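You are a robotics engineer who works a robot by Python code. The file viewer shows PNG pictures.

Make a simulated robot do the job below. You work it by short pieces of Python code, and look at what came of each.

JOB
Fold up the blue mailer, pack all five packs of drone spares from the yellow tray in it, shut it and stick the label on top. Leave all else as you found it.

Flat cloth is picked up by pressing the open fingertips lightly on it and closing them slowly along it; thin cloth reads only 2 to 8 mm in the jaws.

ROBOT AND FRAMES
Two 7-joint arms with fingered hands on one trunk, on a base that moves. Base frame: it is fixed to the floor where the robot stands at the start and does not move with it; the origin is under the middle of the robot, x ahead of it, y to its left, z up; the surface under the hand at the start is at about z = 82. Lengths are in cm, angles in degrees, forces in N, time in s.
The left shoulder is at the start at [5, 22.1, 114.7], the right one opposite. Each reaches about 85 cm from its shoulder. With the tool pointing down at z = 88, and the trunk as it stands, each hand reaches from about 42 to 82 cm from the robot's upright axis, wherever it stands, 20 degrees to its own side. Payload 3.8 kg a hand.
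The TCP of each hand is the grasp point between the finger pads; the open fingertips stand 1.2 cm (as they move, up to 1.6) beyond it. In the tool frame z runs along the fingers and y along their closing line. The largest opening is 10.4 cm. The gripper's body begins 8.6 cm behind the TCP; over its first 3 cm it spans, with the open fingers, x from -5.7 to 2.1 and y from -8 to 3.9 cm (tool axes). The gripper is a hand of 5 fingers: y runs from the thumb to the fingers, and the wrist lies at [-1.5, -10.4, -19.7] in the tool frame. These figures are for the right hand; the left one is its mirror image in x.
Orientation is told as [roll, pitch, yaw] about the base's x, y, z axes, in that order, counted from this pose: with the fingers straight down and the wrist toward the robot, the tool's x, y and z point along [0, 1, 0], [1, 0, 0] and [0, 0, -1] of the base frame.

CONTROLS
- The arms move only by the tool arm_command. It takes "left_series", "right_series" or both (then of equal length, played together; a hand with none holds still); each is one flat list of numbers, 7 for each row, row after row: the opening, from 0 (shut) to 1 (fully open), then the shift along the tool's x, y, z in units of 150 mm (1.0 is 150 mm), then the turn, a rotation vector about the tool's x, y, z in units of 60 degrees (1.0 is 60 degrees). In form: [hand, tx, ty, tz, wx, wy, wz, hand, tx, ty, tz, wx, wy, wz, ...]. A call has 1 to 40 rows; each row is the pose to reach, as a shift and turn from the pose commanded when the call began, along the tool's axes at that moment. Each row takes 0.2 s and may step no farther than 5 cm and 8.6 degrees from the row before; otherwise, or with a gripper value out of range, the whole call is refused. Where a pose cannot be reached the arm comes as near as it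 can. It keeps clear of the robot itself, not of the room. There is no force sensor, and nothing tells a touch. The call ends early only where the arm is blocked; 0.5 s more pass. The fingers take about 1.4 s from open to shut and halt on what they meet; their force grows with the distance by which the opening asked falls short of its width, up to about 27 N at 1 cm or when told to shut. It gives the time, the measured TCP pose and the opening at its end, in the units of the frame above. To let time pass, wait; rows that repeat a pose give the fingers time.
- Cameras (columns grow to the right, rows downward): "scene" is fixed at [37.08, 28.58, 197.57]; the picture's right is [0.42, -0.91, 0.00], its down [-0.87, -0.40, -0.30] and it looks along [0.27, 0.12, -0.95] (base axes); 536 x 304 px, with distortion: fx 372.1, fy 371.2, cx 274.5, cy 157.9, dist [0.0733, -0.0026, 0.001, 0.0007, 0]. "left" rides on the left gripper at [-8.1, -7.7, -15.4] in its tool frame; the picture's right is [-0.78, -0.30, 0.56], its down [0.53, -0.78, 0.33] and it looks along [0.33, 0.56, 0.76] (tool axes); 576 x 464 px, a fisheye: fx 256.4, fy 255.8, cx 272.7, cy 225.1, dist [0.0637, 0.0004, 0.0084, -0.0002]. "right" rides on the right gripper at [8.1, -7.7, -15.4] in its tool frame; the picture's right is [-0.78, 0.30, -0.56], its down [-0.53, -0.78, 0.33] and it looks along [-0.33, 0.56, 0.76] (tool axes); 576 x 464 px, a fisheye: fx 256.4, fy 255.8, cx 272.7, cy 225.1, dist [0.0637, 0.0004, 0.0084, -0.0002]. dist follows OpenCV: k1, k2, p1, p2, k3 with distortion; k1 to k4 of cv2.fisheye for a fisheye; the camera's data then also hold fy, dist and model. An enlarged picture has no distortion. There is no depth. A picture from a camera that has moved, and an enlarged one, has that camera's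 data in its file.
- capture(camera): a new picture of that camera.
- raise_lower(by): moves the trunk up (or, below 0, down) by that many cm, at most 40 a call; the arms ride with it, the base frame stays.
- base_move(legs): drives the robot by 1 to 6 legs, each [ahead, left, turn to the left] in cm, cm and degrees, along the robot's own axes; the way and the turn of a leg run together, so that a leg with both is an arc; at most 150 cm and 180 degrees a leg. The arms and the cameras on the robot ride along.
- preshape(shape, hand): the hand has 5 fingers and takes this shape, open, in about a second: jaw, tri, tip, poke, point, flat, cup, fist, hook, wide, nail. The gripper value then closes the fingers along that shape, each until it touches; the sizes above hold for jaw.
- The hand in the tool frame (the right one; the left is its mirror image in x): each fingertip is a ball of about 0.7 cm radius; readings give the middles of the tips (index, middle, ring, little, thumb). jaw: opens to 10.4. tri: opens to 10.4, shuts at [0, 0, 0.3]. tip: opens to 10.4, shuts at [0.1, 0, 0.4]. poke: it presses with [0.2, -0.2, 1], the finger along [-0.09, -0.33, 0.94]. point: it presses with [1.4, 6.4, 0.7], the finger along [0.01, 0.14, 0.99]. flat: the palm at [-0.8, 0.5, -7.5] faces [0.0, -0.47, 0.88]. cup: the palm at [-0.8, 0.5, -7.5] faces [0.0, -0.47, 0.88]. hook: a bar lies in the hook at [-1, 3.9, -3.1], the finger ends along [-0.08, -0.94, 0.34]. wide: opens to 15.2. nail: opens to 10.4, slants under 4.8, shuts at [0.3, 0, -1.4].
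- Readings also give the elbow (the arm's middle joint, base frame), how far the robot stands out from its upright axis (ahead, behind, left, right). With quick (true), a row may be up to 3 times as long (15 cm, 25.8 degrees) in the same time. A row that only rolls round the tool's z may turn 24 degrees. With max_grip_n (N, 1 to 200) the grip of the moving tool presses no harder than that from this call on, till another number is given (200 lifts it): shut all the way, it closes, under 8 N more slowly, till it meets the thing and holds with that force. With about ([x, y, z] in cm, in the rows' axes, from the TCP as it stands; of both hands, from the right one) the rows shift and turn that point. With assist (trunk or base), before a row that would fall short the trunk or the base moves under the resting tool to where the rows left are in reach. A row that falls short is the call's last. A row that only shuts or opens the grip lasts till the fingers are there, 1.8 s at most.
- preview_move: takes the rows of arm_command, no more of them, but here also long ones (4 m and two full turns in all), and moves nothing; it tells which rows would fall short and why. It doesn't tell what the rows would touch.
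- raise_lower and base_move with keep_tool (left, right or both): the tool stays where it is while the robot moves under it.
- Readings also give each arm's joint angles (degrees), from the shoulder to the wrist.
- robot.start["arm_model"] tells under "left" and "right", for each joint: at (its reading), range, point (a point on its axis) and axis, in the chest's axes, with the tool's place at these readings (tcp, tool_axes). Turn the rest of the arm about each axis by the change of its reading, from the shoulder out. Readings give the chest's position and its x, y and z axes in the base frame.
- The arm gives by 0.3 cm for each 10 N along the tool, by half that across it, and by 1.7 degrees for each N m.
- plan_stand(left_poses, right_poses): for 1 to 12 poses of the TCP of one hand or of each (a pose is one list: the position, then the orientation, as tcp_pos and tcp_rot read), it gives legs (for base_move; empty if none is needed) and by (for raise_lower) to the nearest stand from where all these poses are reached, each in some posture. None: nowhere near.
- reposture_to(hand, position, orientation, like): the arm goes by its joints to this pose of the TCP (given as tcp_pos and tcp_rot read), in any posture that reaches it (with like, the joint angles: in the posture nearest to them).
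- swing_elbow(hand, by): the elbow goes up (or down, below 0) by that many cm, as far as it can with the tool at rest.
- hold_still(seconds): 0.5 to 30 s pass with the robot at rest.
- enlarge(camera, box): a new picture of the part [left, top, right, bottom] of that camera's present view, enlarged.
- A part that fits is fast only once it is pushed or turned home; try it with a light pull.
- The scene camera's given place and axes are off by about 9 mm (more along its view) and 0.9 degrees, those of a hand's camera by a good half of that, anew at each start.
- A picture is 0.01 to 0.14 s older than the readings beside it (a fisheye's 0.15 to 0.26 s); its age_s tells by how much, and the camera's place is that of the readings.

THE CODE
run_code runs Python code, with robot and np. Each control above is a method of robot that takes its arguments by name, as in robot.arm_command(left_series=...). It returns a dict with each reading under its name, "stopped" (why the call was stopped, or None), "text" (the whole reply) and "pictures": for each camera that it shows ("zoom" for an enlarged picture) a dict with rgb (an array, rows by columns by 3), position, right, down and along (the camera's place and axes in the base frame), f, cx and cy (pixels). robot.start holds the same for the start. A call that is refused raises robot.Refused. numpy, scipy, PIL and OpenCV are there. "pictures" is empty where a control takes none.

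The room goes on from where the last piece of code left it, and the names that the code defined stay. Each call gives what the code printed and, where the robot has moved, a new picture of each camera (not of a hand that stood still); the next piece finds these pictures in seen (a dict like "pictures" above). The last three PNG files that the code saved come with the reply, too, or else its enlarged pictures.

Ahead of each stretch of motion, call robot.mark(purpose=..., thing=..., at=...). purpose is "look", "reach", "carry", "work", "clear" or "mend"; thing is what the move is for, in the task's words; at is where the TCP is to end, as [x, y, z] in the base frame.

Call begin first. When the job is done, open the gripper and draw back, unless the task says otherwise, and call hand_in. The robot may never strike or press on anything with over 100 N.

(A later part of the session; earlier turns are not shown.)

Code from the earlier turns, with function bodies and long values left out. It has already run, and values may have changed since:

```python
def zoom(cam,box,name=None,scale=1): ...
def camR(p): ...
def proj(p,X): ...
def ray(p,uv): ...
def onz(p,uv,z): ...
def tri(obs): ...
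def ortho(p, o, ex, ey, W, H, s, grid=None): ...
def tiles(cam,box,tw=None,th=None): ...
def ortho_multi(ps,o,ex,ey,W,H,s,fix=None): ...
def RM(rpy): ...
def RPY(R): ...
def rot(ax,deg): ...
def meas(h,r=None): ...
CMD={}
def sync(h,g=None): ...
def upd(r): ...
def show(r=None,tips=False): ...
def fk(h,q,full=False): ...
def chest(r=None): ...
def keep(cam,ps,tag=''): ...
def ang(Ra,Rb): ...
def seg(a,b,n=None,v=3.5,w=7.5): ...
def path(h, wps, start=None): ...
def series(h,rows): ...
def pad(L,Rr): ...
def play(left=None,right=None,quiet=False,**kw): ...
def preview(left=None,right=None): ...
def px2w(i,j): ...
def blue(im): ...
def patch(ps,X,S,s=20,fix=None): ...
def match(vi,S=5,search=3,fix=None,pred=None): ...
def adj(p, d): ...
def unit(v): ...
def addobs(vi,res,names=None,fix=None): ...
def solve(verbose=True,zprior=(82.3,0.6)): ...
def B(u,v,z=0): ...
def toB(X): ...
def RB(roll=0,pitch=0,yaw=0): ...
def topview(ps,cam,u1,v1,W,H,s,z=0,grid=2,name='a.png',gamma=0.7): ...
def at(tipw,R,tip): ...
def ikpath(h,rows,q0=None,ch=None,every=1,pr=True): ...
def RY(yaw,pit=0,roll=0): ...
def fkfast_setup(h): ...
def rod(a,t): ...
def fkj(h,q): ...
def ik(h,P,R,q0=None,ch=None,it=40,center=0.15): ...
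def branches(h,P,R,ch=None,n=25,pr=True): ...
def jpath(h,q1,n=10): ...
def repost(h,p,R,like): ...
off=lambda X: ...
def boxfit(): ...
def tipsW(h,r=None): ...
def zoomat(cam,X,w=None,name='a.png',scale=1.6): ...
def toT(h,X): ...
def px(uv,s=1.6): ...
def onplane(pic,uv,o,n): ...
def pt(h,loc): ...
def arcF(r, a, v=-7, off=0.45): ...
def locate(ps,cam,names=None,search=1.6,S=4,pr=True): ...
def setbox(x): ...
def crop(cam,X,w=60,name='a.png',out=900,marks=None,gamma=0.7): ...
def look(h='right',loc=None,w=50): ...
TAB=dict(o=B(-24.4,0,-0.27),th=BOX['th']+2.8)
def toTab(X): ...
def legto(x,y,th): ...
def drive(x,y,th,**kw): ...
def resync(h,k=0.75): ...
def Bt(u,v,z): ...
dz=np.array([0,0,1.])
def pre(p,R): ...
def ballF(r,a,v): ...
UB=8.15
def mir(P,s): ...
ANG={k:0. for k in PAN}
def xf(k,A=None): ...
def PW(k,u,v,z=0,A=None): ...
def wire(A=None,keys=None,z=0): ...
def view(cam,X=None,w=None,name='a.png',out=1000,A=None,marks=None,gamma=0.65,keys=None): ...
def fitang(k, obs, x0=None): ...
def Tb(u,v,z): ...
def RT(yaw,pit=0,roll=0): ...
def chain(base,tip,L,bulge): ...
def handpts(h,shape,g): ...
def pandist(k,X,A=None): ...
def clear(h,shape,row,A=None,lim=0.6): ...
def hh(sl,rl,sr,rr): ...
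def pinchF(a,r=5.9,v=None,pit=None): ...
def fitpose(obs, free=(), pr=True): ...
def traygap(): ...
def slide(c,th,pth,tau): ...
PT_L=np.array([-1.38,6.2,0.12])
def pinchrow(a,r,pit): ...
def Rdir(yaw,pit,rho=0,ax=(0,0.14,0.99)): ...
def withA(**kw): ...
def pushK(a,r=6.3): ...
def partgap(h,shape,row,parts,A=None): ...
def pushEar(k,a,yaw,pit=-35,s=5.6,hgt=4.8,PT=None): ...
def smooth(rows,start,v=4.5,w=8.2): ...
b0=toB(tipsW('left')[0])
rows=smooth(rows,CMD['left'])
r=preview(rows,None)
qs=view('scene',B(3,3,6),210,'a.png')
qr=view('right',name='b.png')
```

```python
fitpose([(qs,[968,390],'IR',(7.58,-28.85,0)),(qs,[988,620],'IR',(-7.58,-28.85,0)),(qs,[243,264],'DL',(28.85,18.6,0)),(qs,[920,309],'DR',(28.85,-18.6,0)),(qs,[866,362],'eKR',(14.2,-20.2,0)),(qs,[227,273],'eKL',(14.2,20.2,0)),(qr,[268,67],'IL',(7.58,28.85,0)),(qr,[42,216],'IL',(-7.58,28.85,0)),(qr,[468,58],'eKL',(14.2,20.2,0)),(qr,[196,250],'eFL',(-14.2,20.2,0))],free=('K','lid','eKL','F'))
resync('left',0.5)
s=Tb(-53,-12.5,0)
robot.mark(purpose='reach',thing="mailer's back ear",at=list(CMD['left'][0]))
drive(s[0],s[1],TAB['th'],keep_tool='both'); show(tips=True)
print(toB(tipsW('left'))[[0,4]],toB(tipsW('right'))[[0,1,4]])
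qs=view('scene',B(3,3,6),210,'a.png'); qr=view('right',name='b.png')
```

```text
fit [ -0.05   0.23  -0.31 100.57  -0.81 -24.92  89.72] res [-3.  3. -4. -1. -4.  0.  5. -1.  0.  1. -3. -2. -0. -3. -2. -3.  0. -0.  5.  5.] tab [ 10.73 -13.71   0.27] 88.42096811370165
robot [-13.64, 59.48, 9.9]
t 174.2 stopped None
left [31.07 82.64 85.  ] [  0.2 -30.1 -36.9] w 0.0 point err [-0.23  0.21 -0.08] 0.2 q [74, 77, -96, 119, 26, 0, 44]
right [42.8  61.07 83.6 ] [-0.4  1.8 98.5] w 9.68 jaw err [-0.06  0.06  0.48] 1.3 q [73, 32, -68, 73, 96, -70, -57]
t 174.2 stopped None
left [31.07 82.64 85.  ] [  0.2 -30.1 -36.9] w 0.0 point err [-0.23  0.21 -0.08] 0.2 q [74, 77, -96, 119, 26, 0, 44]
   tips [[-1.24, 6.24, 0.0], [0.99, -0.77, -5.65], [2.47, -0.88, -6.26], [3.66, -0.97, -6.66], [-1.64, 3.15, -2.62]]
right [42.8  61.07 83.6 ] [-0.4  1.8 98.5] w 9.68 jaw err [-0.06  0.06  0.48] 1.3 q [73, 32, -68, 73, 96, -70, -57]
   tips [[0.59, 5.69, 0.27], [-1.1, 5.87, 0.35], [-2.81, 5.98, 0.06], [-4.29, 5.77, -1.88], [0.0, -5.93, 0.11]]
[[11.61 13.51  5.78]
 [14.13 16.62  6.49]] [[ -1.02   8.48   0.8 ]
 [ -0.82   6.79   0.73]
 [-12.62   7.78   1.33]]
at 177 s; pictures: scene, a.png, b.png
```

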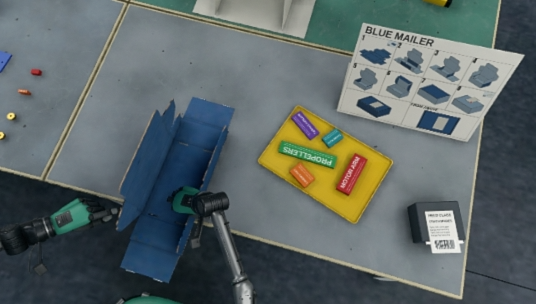

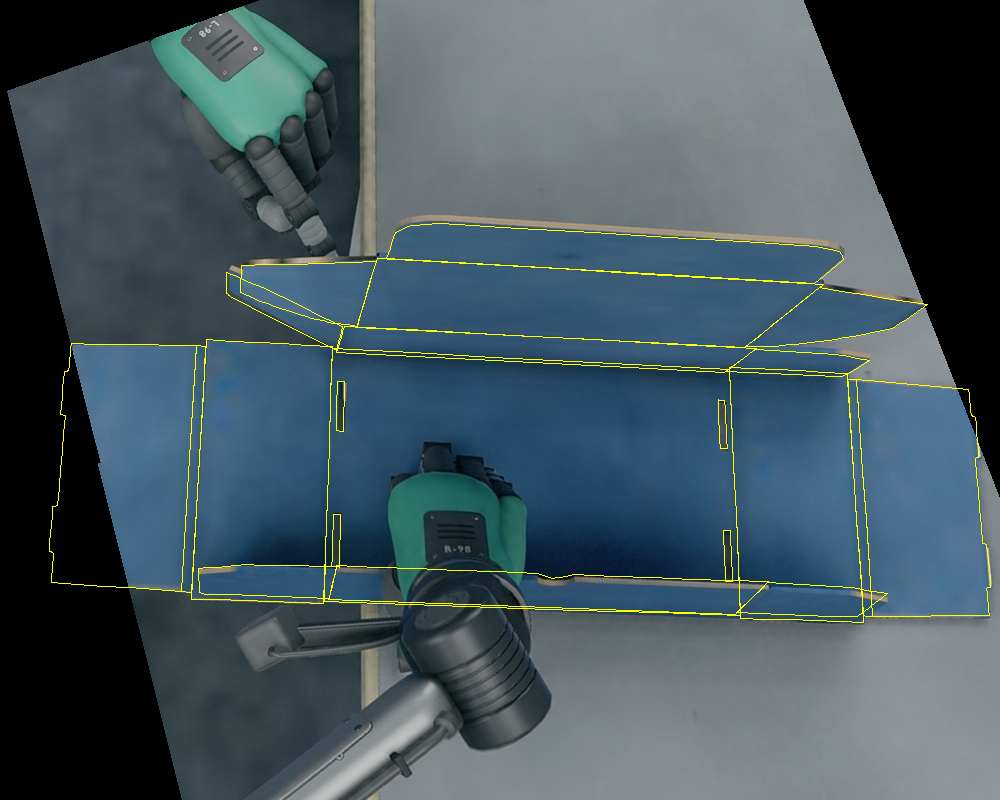

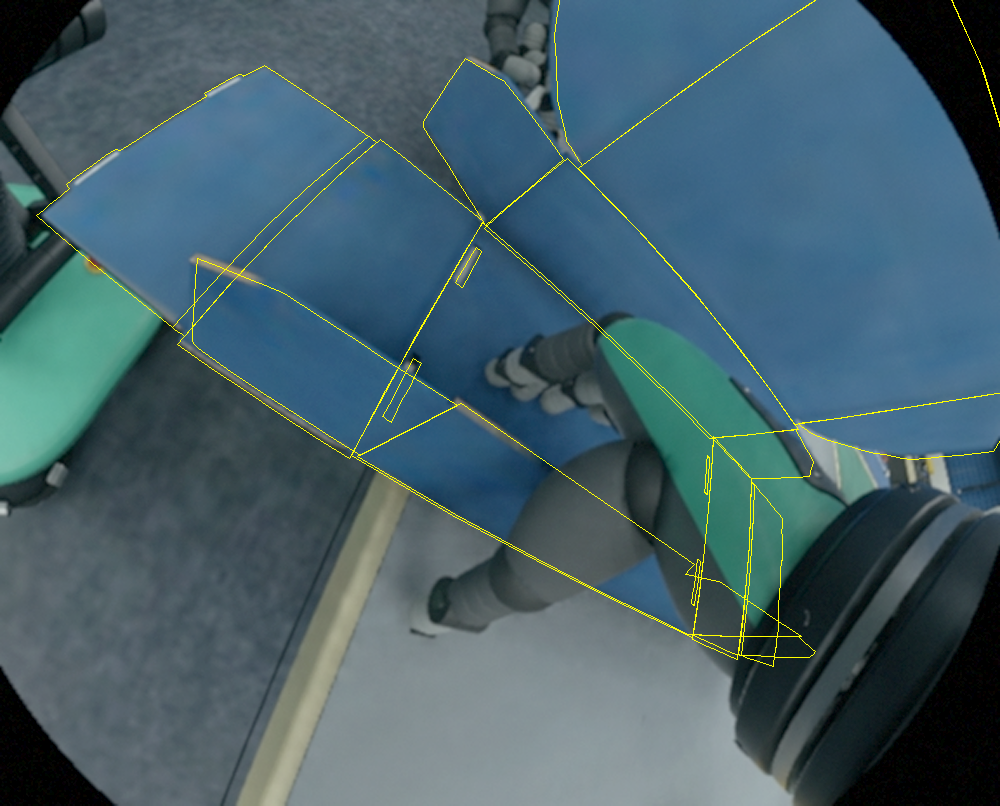

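```python
resync('left',0.7); CMD['right'][0]=CMD['right'][0]+[-0.05,0.05,0]
RH=RY(0,0); ANG.update(K=99.5,lid=0)
p0=toB(CMD['right'][0])
hop=path('right',[(B(p0[0],p0[1]-0.5,4.5),RH,0.9,2.2),(B(-5.5,5.5,9.8),RH,0.7,3),(B(-2.8,4.3,10.6),RH,0.66,3),(B(-0.6,3.2,9.3),RH,0.66,3),(B(-0.3,2.6,4.5),RH,0.7,2.6),(B(1.0,2.4,2.4),RH,0.7,1.2),(B(1.8,2.4,1.7),RH,0.7,0.6),(B(1.8,2.4,0.5),RH,0.7,0.5)])
print([clear('right','jaw',r_,lim=0.15) for r_ in hop])
A90=withA(K=90)
def pushEar(k,a,yaw,pit=-25,s=6.5,hgt=2.2,rho=0,PT=None,A=None):
    sg=1 if k[1]=='K' else -1; sv_=1 if k[2]=='L' else -1; R_=Rdir(yaw,pit,rho); A=dict(A or ANG); A[k]=a
    return [at(PW(k,sg*(UB+hgt),sv_*(12.5+s),-0.98,A),R_,PT_L if PT is None else PT),R_,1.0]
yawf=lambda a:np.interp(a,[-45,0,60,100,130],[-150,-140,-105,-82,-68])
e0=pushEar('eKL',-45,-150,A=A90)
app=path('left',[(at(B(14.2,14.8,4),RY(-148,-27),PT_L),RY(-148,-27),1.0,1.5),(e0[0],e0[1],1.0,1.2)])
print([clear('left','point',r_,lim=0.4) for r_ in app])
Es=[-28,-14,0,14,28,42,56,70,84,98,110,120,127,130]; earc=[pushEar('eKL',a,yawf(a),A=A90) for a in Es]
for a,row in zip(Es,earc): print(a,clear('left','point',row,withA(K=90,eKL=max(a,-25)),0.7),'|',hh('point',row,'jaw',hop[-1]),'|',clear('right','jaw',[hop[-1][0]+dz*.6,RH,.7],withA(K=90,eKL=a),0.5) if a==130 else '')
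full=app+smooth(earc,app[-1]); ikpath('left',full); preview(full,hop);
```

```text
['', '', '', '', '', '', 'lid:mid1 -0.0 lid:mid2 0.0', '', '', 'lid:mid1 0.1 lid:mid2 0.1', 'K:idx1 0.0 K:idx2 0.1 K:mid1 -0.2 K:mid2 -0.2 K:ring1 0.1 lid:idx1 0.0 lid:idx2 0.1 lid:mid1 -0.2 lid:mid2 -0.1 lid:ring1 0.1', 'K:idx1 -0.3 K:idx2 -0.2 K:mid1 -0.5 K:mid2 -0.5 K:mid3 -0.0 K:ring1 -0.2 K:ring2 -0.2 lid:idx1 0.1 lid:mid1 -0.2 lid:mid2 0.1 lid:ring1 -0.0 lid:ring2 0.0', 'K:idx1 -0.6 K:idx2 -0.6 K:idx3 -0.1 K:lit1 0.0 K:lit2 0.1 K:lit3 0.1 K:mid1 -0.9 K:mid2 -0.8 K:mid3 -0.3 K:ring1 -0.5 K:ring2 -0.5 K:ring3 -0.2 lid:idx1 -0.2 lid:lit1 0.0 lid:lit2 0.1 lid:mid1 -0.4 lid:ring1 -0.2 lid:ring2 0.1', 'K:idx1 -0.9 K:idx2 -0.9 K:idx3 -0.5 K:lit1 -0.3 K:lit2 -0.3 K:lit3 -0.2 K:mid1 -0.9 K:mid2 -0.9 K:mid3 -0.7 K:ring1 -0.9 K:ring2 -0.8 K:ring3 -0.5 lid:idx1 -0.3 lid:lit1 -0.3 lid:lit2 -0.2 lid:mid1 -0.5 lid:ring1 -0.4', 'K:idx1 -0.9 K:idx2 -0.8 K:idx3 -0.4 K:lit1 -0.3 K:lit2 -0.2 K:lit3 -0.1 K:mid1 -0.9 K:mid2 -0.9 K:mid3 -0.6 K:ring1 -0.8 K:ring2 -0.8 K:ring3 -0.4 lid:idx1 -0.2 lid:lit1 -0.0 lid:lit2 0.0 lid:mid1 -0.4 lid:ring1 -0.2', 'base:idxT -0.1 base:midT -0.2 base:thT -0.0 K:idx1 -0.8 K:idx2 -0.8 K:idx3 -0.3 K:lit1 -0.2 K:lit2 -0.1 K:lit3 -0.1 K:mid1 -1.0 K:mid2 -0.9 K:mid3 -0.5 K:ring1 -0.7 K:ring2 -0.7 K:ring3 -0.4 lid:idx1 -0.0 lid:lit1 0.1 lid:mid1 -0.2 lid:ring1 -0.1 table:idxT 0.1 table:midT 0.1', 'base:idxT -0.5 base:midT -0.6 base:ringT -0.2 base:thT -0.4 K:idx1 -0.7 K:idx2 -0.7 K:idx3 -0.3 K:lit1 -0.1 K:lit2 -0.1 K:lit3 0.0 K:mid1 -1.0 K:mid2 -1.0 K:mid3 -0.5 K:ring1 -0.7 K:ring2 -0.6 K:ring3 -0.3 lid:mid1 0.0 lid:ring1 0.1 table:idxT -0.3 table:midT -0.3 table:ringT 0.1 table:thT -0.2']
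['', '', '', '', '', '']
-28 eKL:idx3 0.6 eKL:idxT 0.4 | 14.1 idxT/idx2 | 
-14 eKL:idx2 0.6 eKL:idx3 0.3 eKL:idxT 0.0 | 14.5 idxT/idx2 | 
0 eKL:idx3 0.3 eKL:idxT 0.0 | 14.6 idxT/idx2 | 
14 eKL:idx3 0.3 eKL:idxT 0.0 | 14.5 idxT/idx2 | 
28 eKL:idx3 0.3 eKL:idxT 0.0 | 14.2 idxT/idx2 | 
42 eKL:idx3 0.3 eKL:idxT 0.0 | 13.6 idxT/idx3 | 
56 eKL:idx3 0.3 eKL:idxT 0.0 | 12.8 idxT/idx3 | 
70 eKL:idx3 0.3 eKL:idxT 0.0 | 11.8 idxT/idxT | 
84 eKL:idx3 0.3 eKL:idxT 0.0 | 10.6 idxT/idxT | 
98 eKL:idx2 0.7 eKL:idx3 0.3 eKL:idxT 0.0 | 9.2 idxT/idxT | 
110 eKL:idx2 0.7 eKL:idx3 0.3 eKL:idxT 0.0 | 7.9 idxT/idxT | 
120 eKL:idx2 0.6 eKL:idx3 0.3 eKL:idxT 0.0 | 6.8 idxT/idxT | 
127 eKL:idx2 0.6 eKL:idx3 0.3 eKL:idxT 0.0 | 6.1 idxT/idxT | 
130 eKL:idx2 0.6 eKL:idx3 0.3 eKL:idxT 0.0 | 5.7 idxT/idxT | base:idxT 0.1 base:midT -0.0 base:ringT 0.4 base:thT 0.2 K:idx1 0.1 K:idx2 0.1 K:idx3 0.1 K:mid1 -0.2 K:mid2 -0.2 K:mid3 -0.1 K:ring1 0.2 K:ring2 0.2 K:ring3 0.2 table:idxT 0.3 table:midT 0.3 table:thT 0.4
left max err 0.00 end q [16, 0, -47, 106, -50, -84, 61] elbow [-5.88 80.87 86.1 ]
every row is in reach
left fingertips at the last pose, as now bent (base frame): [[40.4, 70.1, 84.5], [31.7, 67.8, 86.7], [30.6, 68.9, 87.2], [29.8, 69.8, 87.5], [37.2, 67.9, 85.5]]
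right fingertips at the last pose, as now bent (base frame): [[45.7, 75.9, 83.3], [47.4, 76.3, 83.2], [49.0, 76.7, 83.6], [50.5, 76.5, 85.5], [47.9, 64.4, 83.3]]
at 179 s; pictures: scene
```

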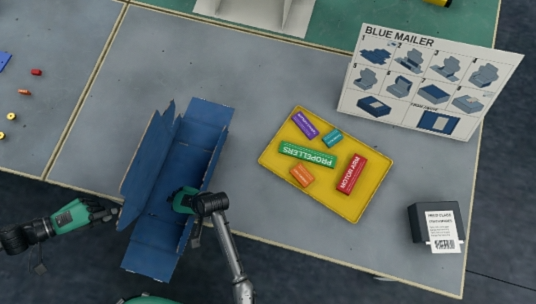

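```python
import time
p1=view('scene',B(0,0,3),170,'a.png')
p2=view('right',None,None,'b.png')
p3=view('left',None,None,'c.png')
for nm,rows in (('hop',hop),('app',app),('earc',earc)):
    print(nm)
    for r in rows: print(np.round(toB(r[0]),1), np.round(RPY(r[1]),0), round(r[2],2))
print(np.round(toB(CMD['left'][0]),2),np.round(toB(CMD['right'][0]),2))
```

```text
hop
[-6.7  7.6  2.6] [-0.  1. 98.] 0.95
[-6.7  7.3  4.5] [ 0.  0. 98.] 0.9
[-6.1  6.4  7.2] [ 0.  0. 98.] 0.8
[-5.5  5.5  9.8] [ 0.  0. 98.] 0.7
[-4.2  4.9 10.2] [ 0.  0. 98.] 0.68
[-2.8  4.3 10.6] [ 0.  0. 98.] 0.66
[-0.6  3.2  9.3] [ 0.  0. 98.] 0.66
[-0.5  2.9  6.9] [ 0.  0. 98.] 0.68
[-0.3  2.6  4.5] [ 0.  0. 98.] 0.7
[0.1 2.5 3.8] [ 0.  0. 98.] 0.7
[0.6 2.5 3.1] [ 0.  0. 98.] 0.7
[1.  2.4 2.4] [ 0.  0. 98.] 0.7
[1.4 2.4 2.1] [ 0.  0. 98.] 0.7
[1.8 2.4 1.7] [ 0.  0. 98.] 0.7
[1.8 2.4 1.3] [ 0.  0. 98.] 0.7
[1.8 2.4 0.9] [ 0.  0. 98.] 0.7
[1.8 2.4 0.5] [ 0.  0. 98.] 0.7
app
[17.4 16.5  2.2] [  0. -29. -41.] 1.0
[18.5 16.5  1.8] [  0. -28. -46.] 1.0
[19.7 16.6  1.3] [ -0. -27. -50.] 1.0
[19.4 17.1  0.7] [  0. -26. -51.] 1.0
[19.2 17.6  0.1] [  0. -26. -51.] 1.0
[18.9 18.1 -0.5] [  0. -25. -52.] 1.0
earc
[17.4 19.9 -0.5] [  0. -25. -48.] 1.0
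[15.9 20.9 -0.5] [  0. -25. -45.] 1.0
[14.2 21.6 -0.5] [  0. -25. -42.] 1.0
[12.2 22.3 -0.5] [  0. -25. -34.] 1.0
[10.1 22.6 -0.5] [  0. -25. -26.] 1.0
[ 8.1 22.4 -0.5] [  0. -25. -18.] 1.0
[ 6.2 21.8 -0.5] [ -0. -25.  -9.] 1.0
[ 4.6 20.9 -0.5] [  0. -25.  -1.] 1.0
[ 3.3 19.7 -0.5] [  0. -25.   7.] 1.0
[ 2.3 18.2 -0.5] [  0. -25.  15.] 1.0
[ 1.9 16.9 -0.5] [  0. -25.  21.] 1.0
[ 1.7 15.8 -0.5] [  0. -25.  25.] 1.0
[ 1.8 15.1 -0.5] [ -0. -25.  29.] 1.0
[ 1.8 14.7 -0.5] [  0. -25.  30.] 1.0
[16.23 16.4   2.68] [-6.7   7.82  0.78]
at 184 s; pictures: a.png, b.png, c.png
```

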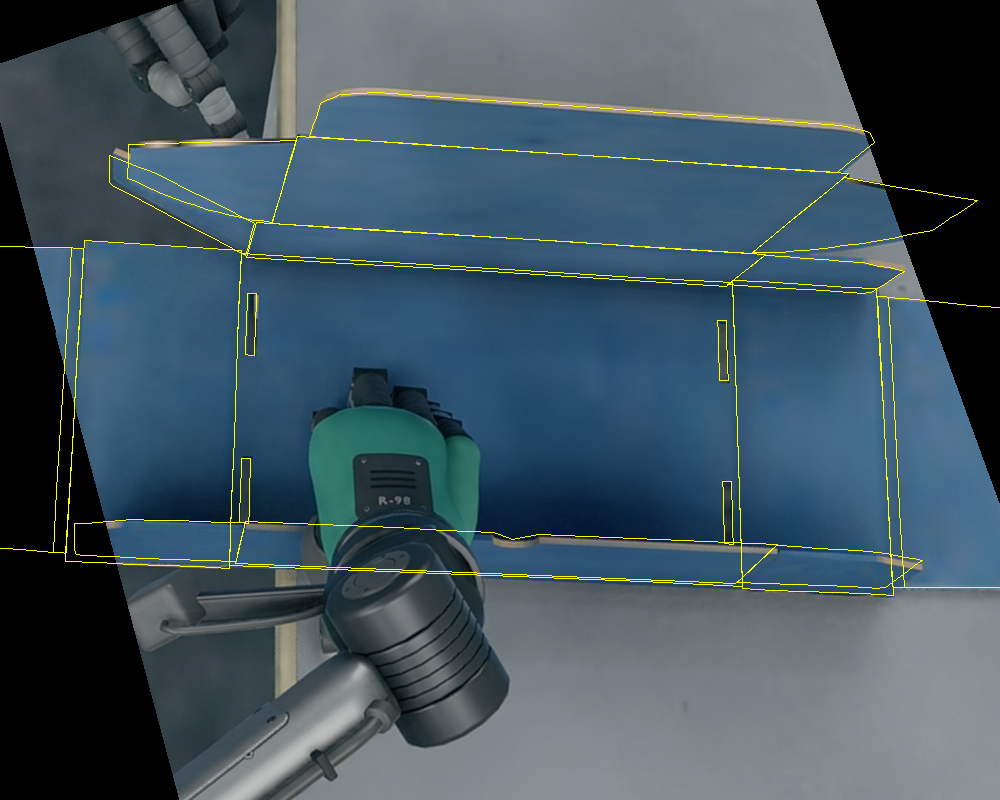

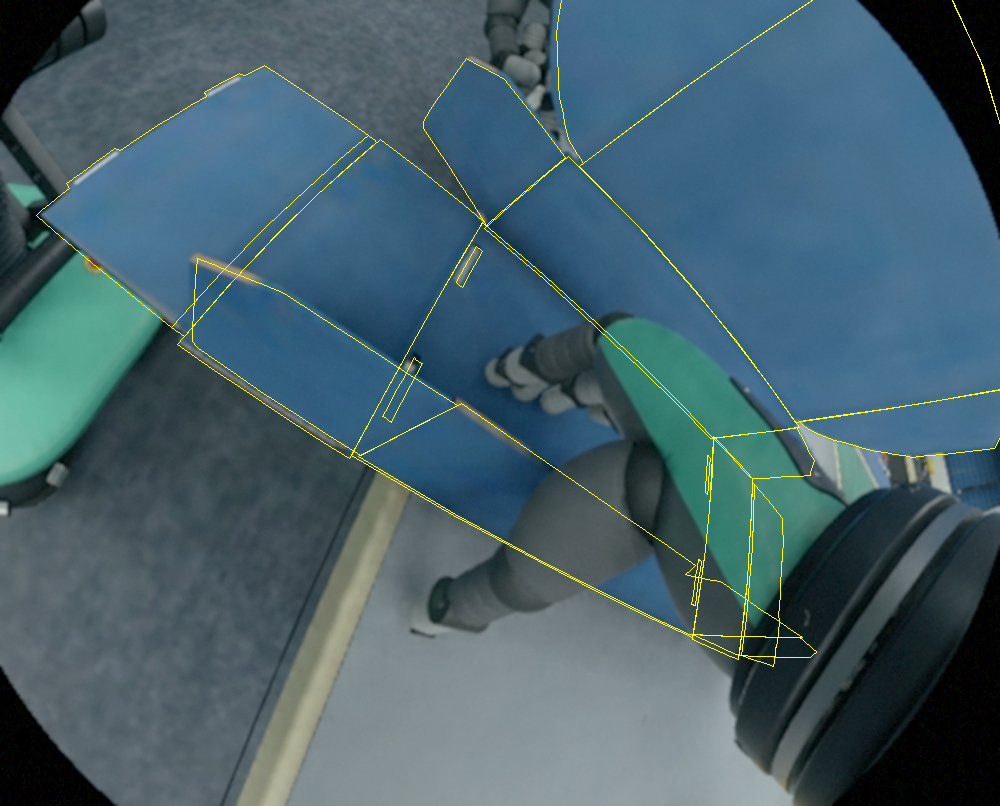

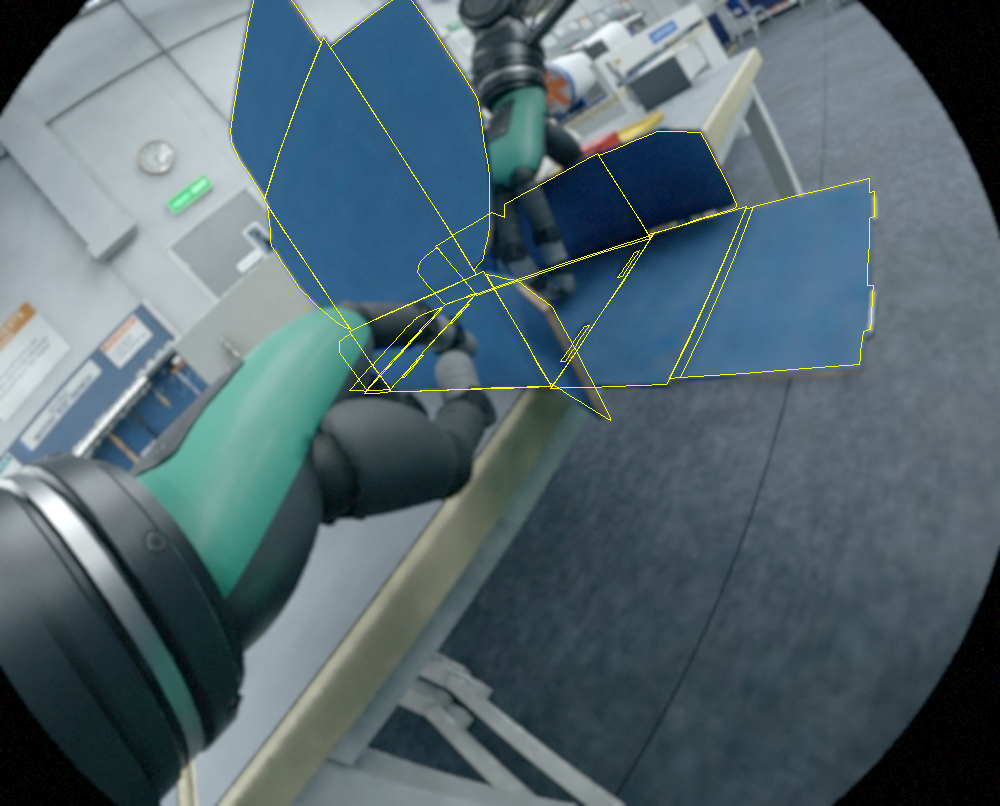

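```python
robot.mark(purpose='reach',thing='back ear of the blue mailer',at=[float(x) for x in app[-1][0]])
r=play(app,hop)
show(r)
p1=view('scene',B(0,0,3),170,'a.png',A=withA(K=91))
p2=view('right',None,None,'b.png',A=withA(K=91))
p3=view('left',None,None,'c.png',A=withA(K=91))
print(np.round(toB(meas('right')[0]),2),np.round(toB(meas('left')[0]),2))
```

```text
t 188.4 stopped None
left [29.17 85.05 81.84] [  0.  -25.1 -52.1] w 0.0 point err [ 0.14  0.03 -0.06] 0.1 q [105, 71, -131, 108, 1, 20, 67]
right [47.11 70.34 83.51] [-0.4 -1.2 98.1] w 7.48 jaw err [0.11 0.11 0.66] 1.3 q [78, 9, -66, 42, 96, -70, -66]
t 188.4 stopped None
left [29.17 85.05 81.84] [  0.  -25.1 -52.1] w 0.0 point err [ 0.14  0.03 -0.06] 0.1 q [105, 71, -131, 108, 1, 20, 67]
right [47.11 70.34 83.51] [-0.4 -1.2 98.1] w 7.48 jaw err [0.11 0.11 0.66] 1.3 q [78, 9, -66, 42, 96, -70, -66]
[1.89 2.28 1.16] [18.95 18.   -0.51]
at 188 s; pictures: scene, right, left, a.png, b.png, c.png
```

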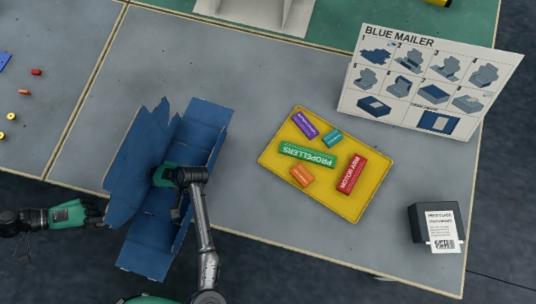

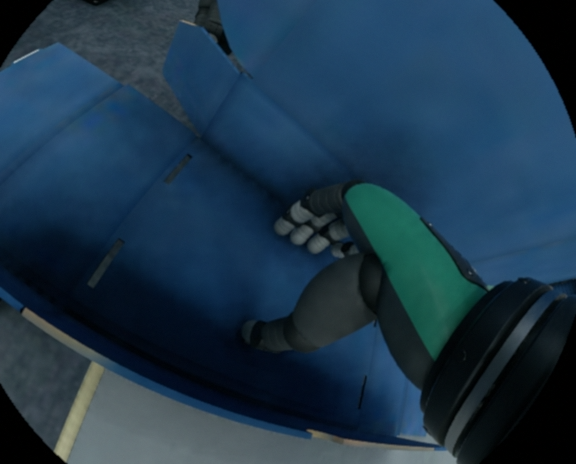

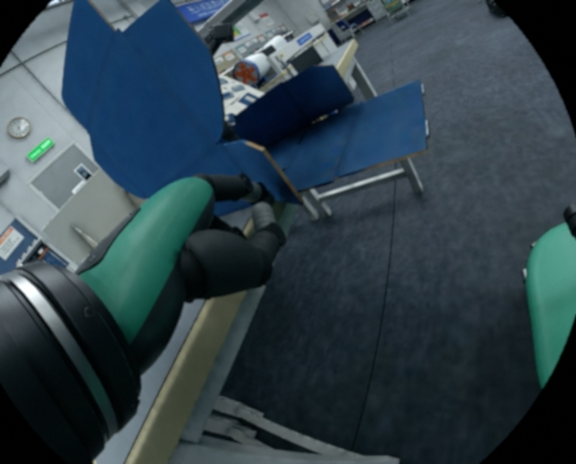

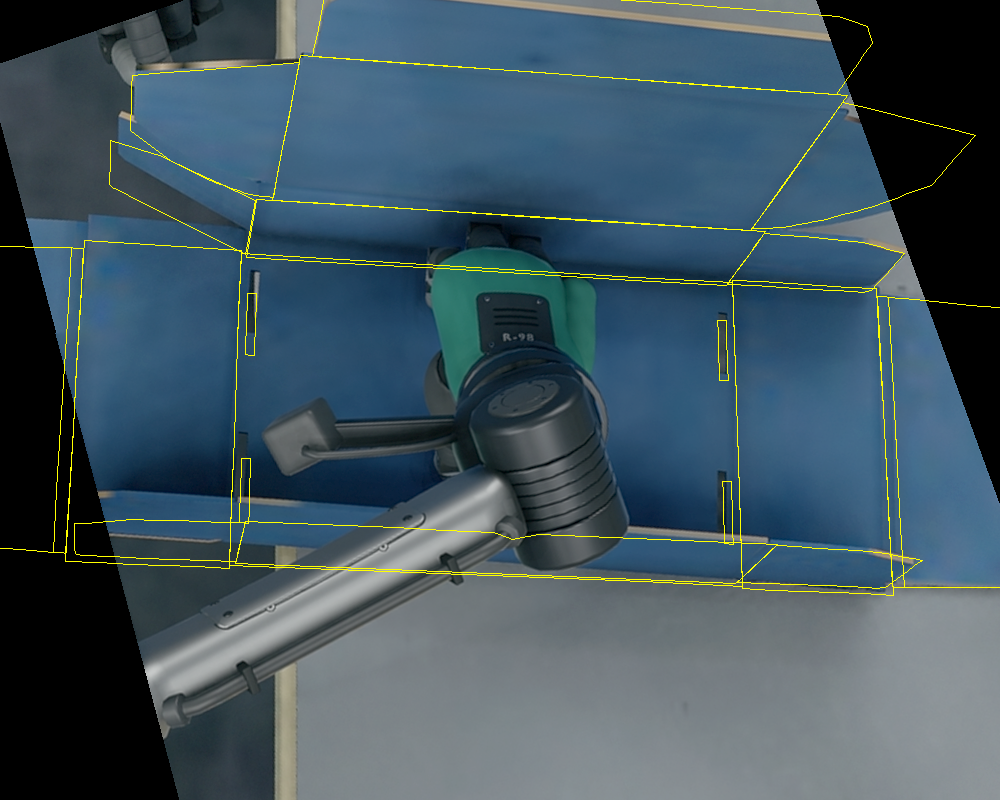

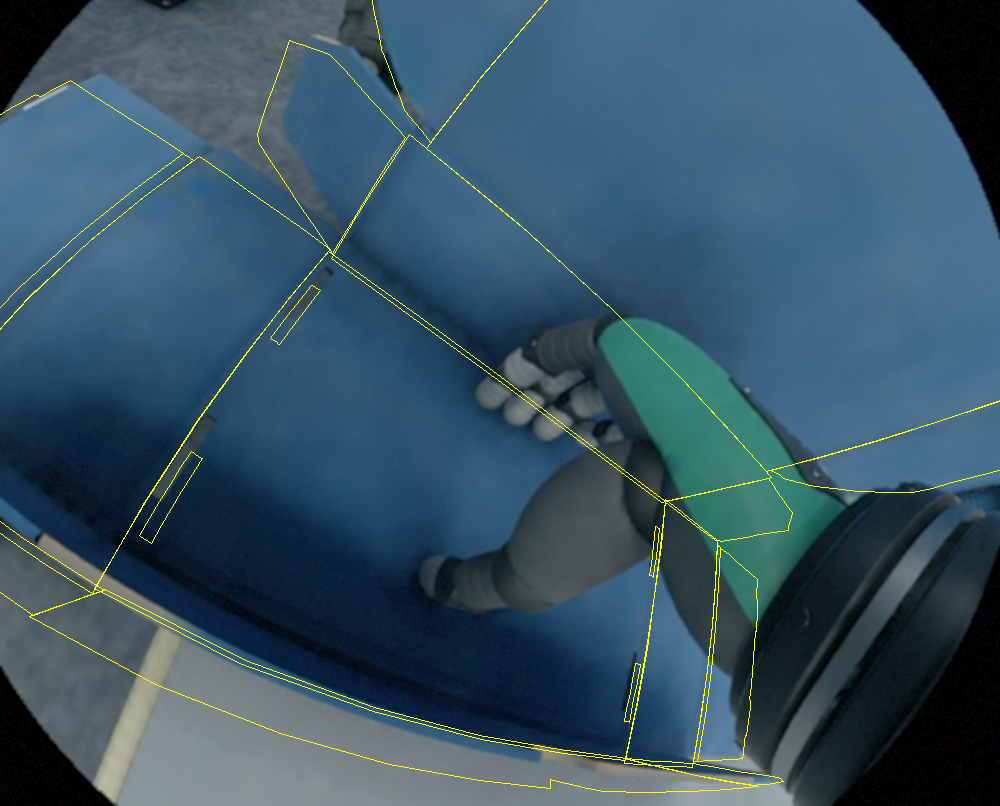

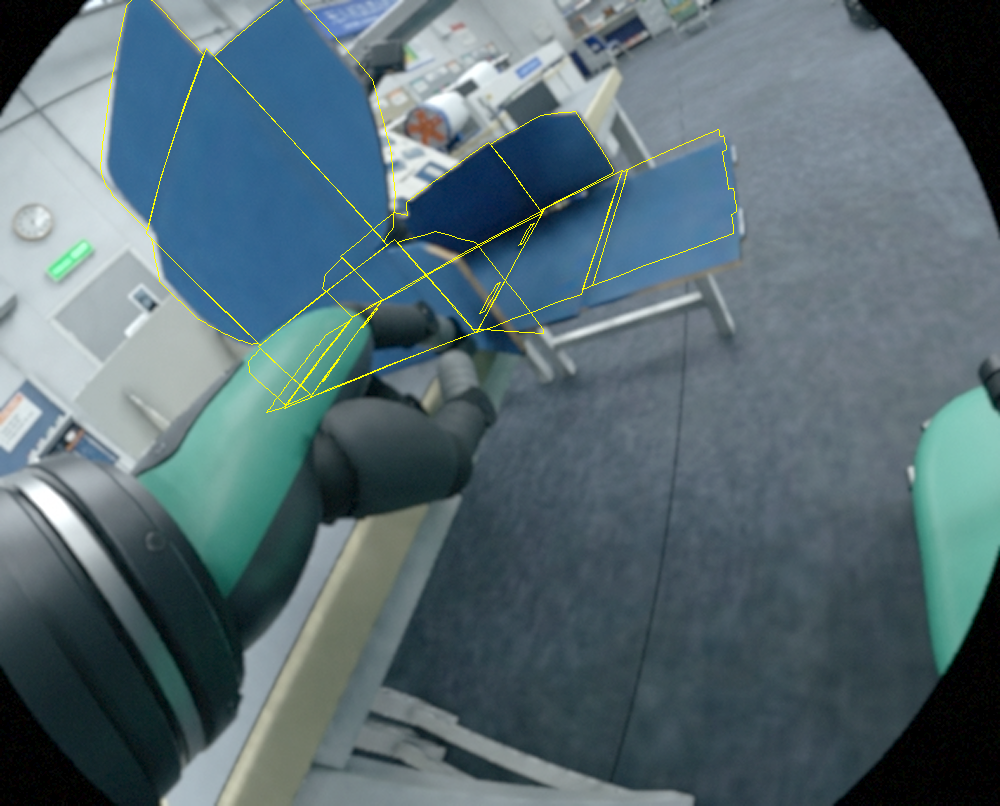

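```python
p1=view('scene',B(0,0,3),170,'a.png',keys=[])
p2=view('right',None,None,'b.png',keys=[])
p3=view('left',None,None,'c.png',keys=[])
```

```text
at 188 s; pictures: a.png, b.png, c.png
```

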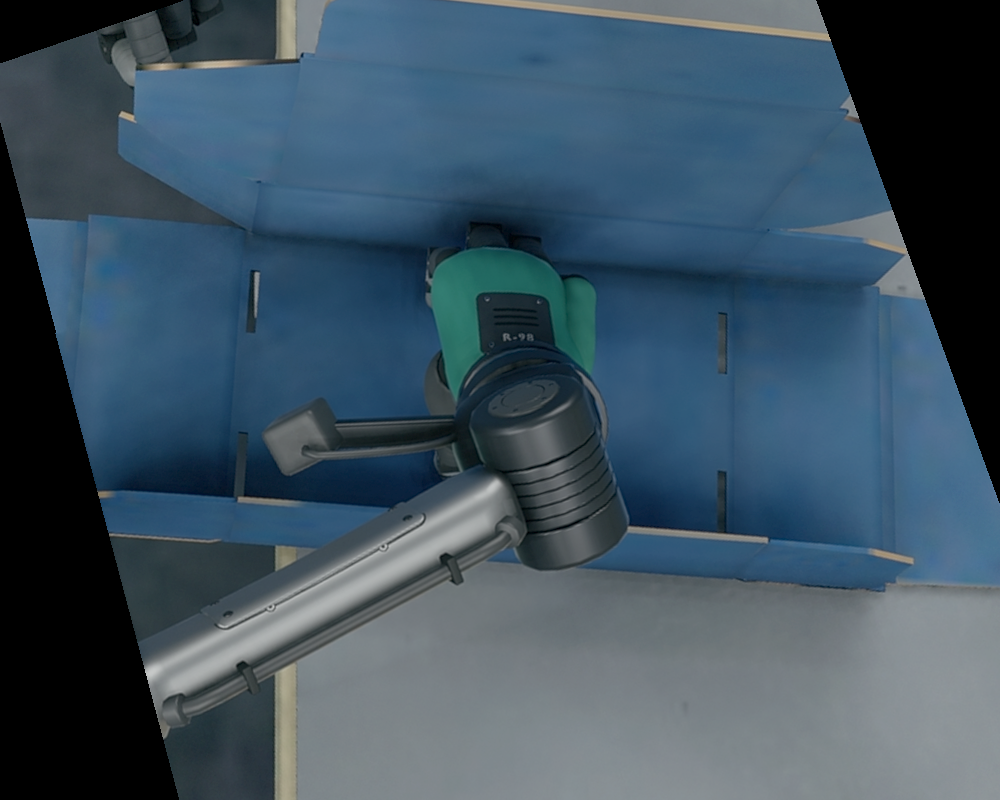

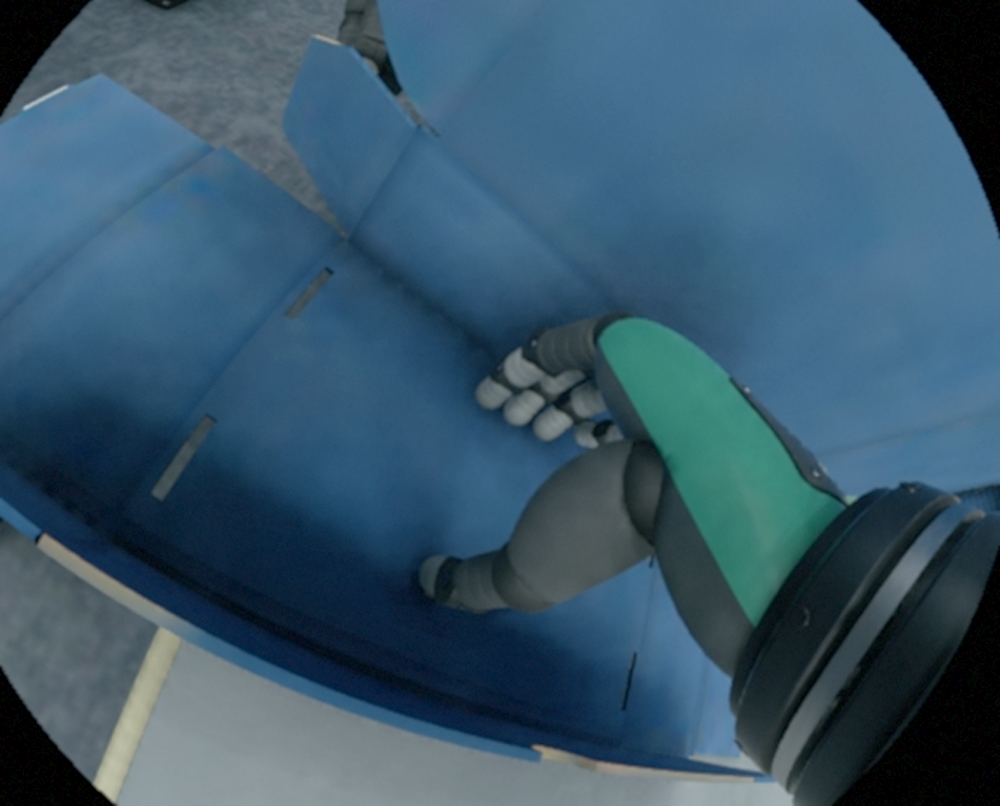

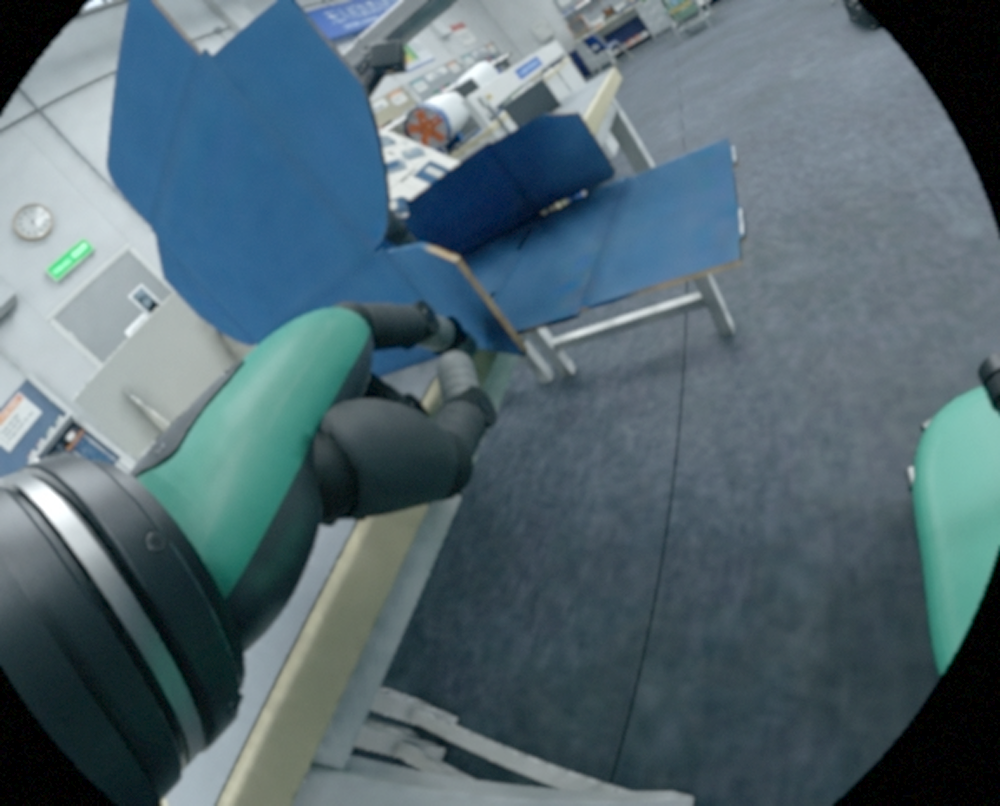

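```python
obs=[(p1,(256,271),'base',(6,12.17,0)),(p1,(251,332),'base',(2.7,12.17,0)),(p1,(243,433),'base',(-2.7,12.17,0)),(p1,(723,313),'base',(6,-12.17,0)),(p1,(723,374),'base',(2.7,-12.17,0)),(p1,(723,471),'base',(-2.7,-12.17,0)),(p1,(89,215),'SL',(8.3,20.65,0)),
(p1,(302,57),'lid',(31.95,11.75,0)),(p1,(121,118),'eKL',(14.2,20.2,0)),(p1,(119,152),'eKL',(8.6,20.1,0)),(p1,(258,182),'K',(15.95,12.5,0)),(p1,(767,541),'F',(-15.9,-12.5,-0.28)),
(p2,(330,270),'base',(6,12.17,0)),(p2,(290,317),'base',(2.7,12.17,0)),(p2,(210,417),'base',(-2.7,12.17,0)),(p2,(157,498),'base',(-6,12.17,0)),(p2,(222,148),'SL',(8.3,20.65,0)),(p2,(313,37),'eKL',(14.2,20.2,0)),(p2,(283,130),'eKL',(8.6,20.1,0)),(p2,(422,128),'K',(15.95,12.5,0))]
fitpose(obs,free=('K','lid','eKL','F'))
print(ANG)
p1=view('scene',B(0,0,3),170,'a.png')
p3=view('left',None,None,'c.png')
print(np.round(toB(meas('right')[0]),2),np.round(pt('left',PT_L),2), np.round(toB(tipsW('right')),1))
print(clear('left','point',list(meas('left'))+[1.0],lim=1.5))
print(clear('right','jaw',list(meas('right'))+[0.7],lim=1.0))
```

```text
fit [  0.86   0.15  -2.    94.03   0.19 -25.98  89.77] res [-2. -1. -1. -1. -1.  0. -0. -0. -1. -1. -1.  2.  0. -3.  0.  0. -3. -3.  0.  4.  2.  1.  1.  0.  2.  1.  1.  2.  1.  4. -1.  2.  1. -5.  1. -2. -1. -4. -1.
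  1.] tab [ 10.6  -12.84   0.27] 86.42133529475481
{'base': 0.0, 'F': np.float64(89.77175008840258), 'K': np.float64(94.02620194468662), 'lid': np.float64(0.1946286739697615), 'tuck': 0.0, 'eFL': 0.0, 'eKL': np.float64(-25.977114902457583), 'SL': 0.0, 'PL': 0.0, 'IL': 0.0, 'DL': 0, 'sbL': 0.0, 'sfL': 0.0, 'eFR': 0.0, 'eKR': 0.0, 'SR': 0.0, 'PR': 0.0, 'IR': 0.0, 'DR': 0.0, 'sbR': 0.0, 'sfR': 0.0}
[0.95 2.16 1.16] [11.92 16.65  2.01] [[ 5.2  2.9  0.8]
 [ 5.4  1.2  0.9]
 [ 5.4 -0.5  1.3]
 [ 5.4 -1.9  2.6]
 [-3.5  2.   0.8]]
eKL:idx3 1.2 eKL:idxT 0.9
base:idxT 0.2 base:mid3 0.9 base:midT 0.2 base:ringT 0.6 base:thT 0.1 K:idx1 0.6 K:idx2 0.7 K:idx3 0.8 K:mid1 0.3 K:mid2 0.3 K:mid3 0.5 K:ring1 0.6 K:ring2 0.6 K:ring3 0.7 table:idxT 0.5 table:midT 0.4 table:ringT 0.8 table:thT 0.4
at 188 s; pictures: a.png, c.png
```

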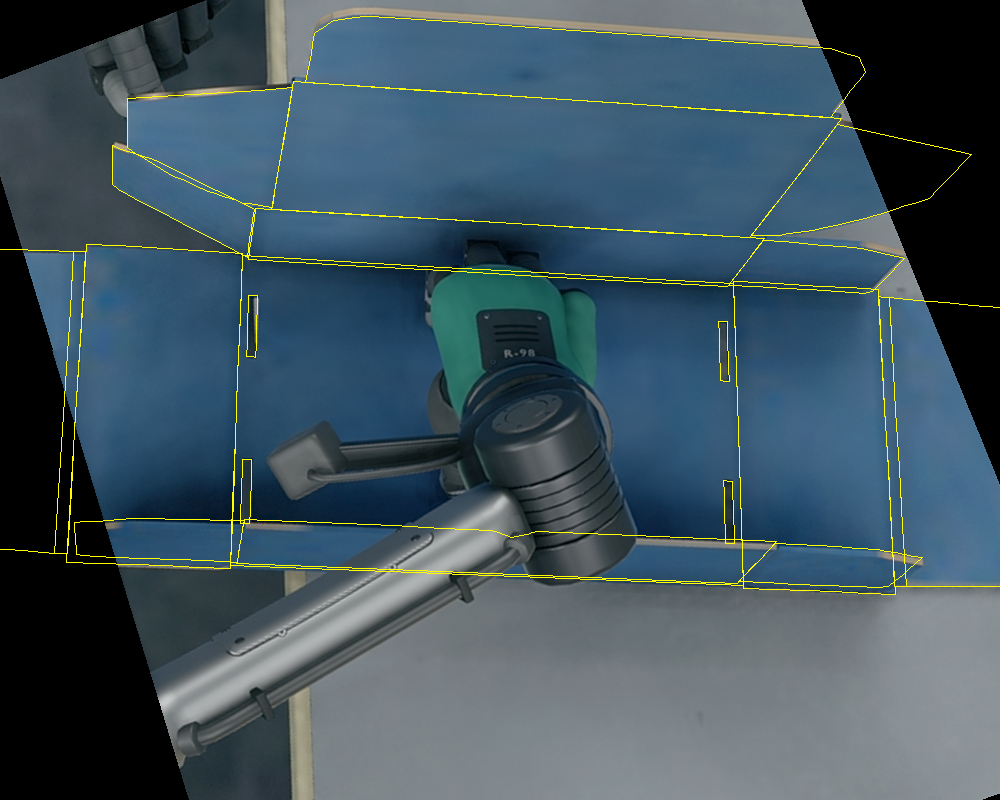

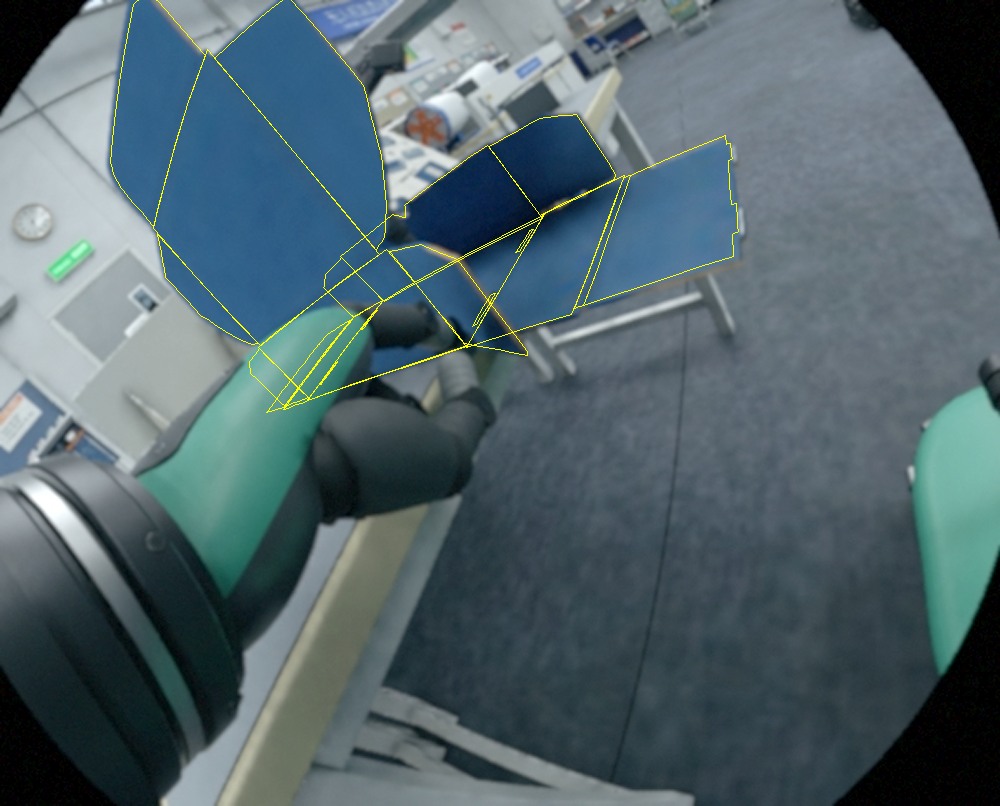

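```python
A93=withA(K=93.5)
Es=[-26,-12,3,18,35,50,65,80,95,108,118,125,130]
earc=[pushEar('eKL',a,yawf(a),-25,6.5,2.2,0,None,A93) for a in Es]
for a,r_ in zip(Es,earc):
    print(a,np.round(toB(r_[0]+r_[1]@PT_L),1),clear('left','point',r_,withA(K=93.5,eKL=a),0.5),'|',hh('point',r_,'jaw',list(meas('right'))+[0.7]))
rows=smooth(earc[:5],CMD['left'],v=2.5)
print(len(rows)); preview(left=smooth(earc,CMD['left']))
```

```text
-26 [11.6 18.   2.3] eKL:idx3 0.3 eKL:idxT 0.0 | 14.5 idxT/idx2
-12 [10.2 18.7  2.2] eKL:idx3 0.3 eKL:idxT 0.0 | 14.7 idxT/idx2
3 [ 8.5 19.   2.1] eKL:idx3 0.4 eKL:idxT 0.0 | 14.8 idxT/idx2
18 [ 6.8 18.9  2. ] eKL:idx3 0.4 eKL:idxT 0.0 | 14.5 idxT/idx2
35 [ 5.  18.3  1.9] eKL:idx3 0.4 eKL:idxT 0.0 | 13.9 idxT/idx2
50 [ 3.6 17.3  1.8] eKL:idx3 0.4 eKL:idxT 0.0 | 13.1 idxT/idx3
65 [ 2.5 16.   1.7] eKL:idx3 0.4 eKL:idxT 0.0 | 12.0 idxT/idxT
80 [ 1.8 14.5  1.7] eKL:idx3 0.3 eKL:idxT 0.0 | 10.7 idxT/idxT
95 [ 1.5 12.8  1.7] eKL:idx3 0.3 eKL:idxT 0.0 | 9.2 idxT/idxT
108 [ 1.6 11.3  1.7] eKL:idx3 0.3 eKL:idxT 0.0 | 7.8 idxT/idxT
118 [ 1.9 10.2  1.7] eKL:idx3 0.3 eKL:idxT 0.0 | 6.6 idxT/idxT
125 [2.2 9.5 1.7] eKL:idx3 0.2 eKL:idxT 0.0 | 5.8 idxT/idxT
130 [2.5 9.  1.7] eKL:idx2 0.5 eKL:idx3 0.2 eKL:idxT 0.0 | 5.3 idxT/idxT
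7
every row is in reach
left fingertips at the last pose, as now bent (base frame): [[40.2, 71.1, 84.1], [31.4, 69.1, 86.4], [30.4, 70.3, 86.9], [29.6, 71.2, 87.2], [36.9, 69.0, 85.2]]
at 188 s; pictures: scene
```

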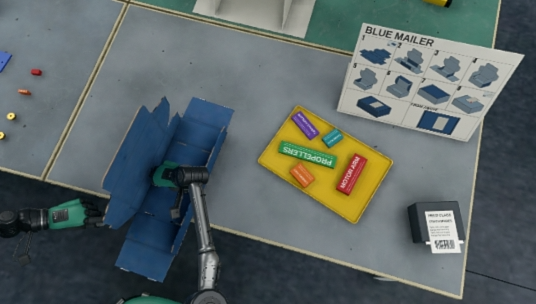

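```python
robot.mark(purpose='work',thing='back ear of the blue mailer',at=[float(x) for x in earc[-1][0]])
r=play(left=rows)
p1=view('scene',B(0,0,3),170,'a.png',A=withA(K=93.5,eKL=33))
p2=view('right',None,None,'b.png',A=withA(K=93.5,eKL=33))
```

```text
t 190.3 stopped None
left [26.14 76.36 81.85] [ -0.1 -24.9 -23.6] w 9.6 point err [0.15 0.16 0.14] 0.1 q [58, 71, -90, 133, -12, -34, 80]
right [46.88 70.32 83.49] [-0.4 -1.1 98.2] w 7.51 jaw err [-0.12  0.09  0.64] 1.2 q [78, 9, -66, 42, 96, -70, -66]
at 190 s; pictures: scene, left, a.png, b.png
```

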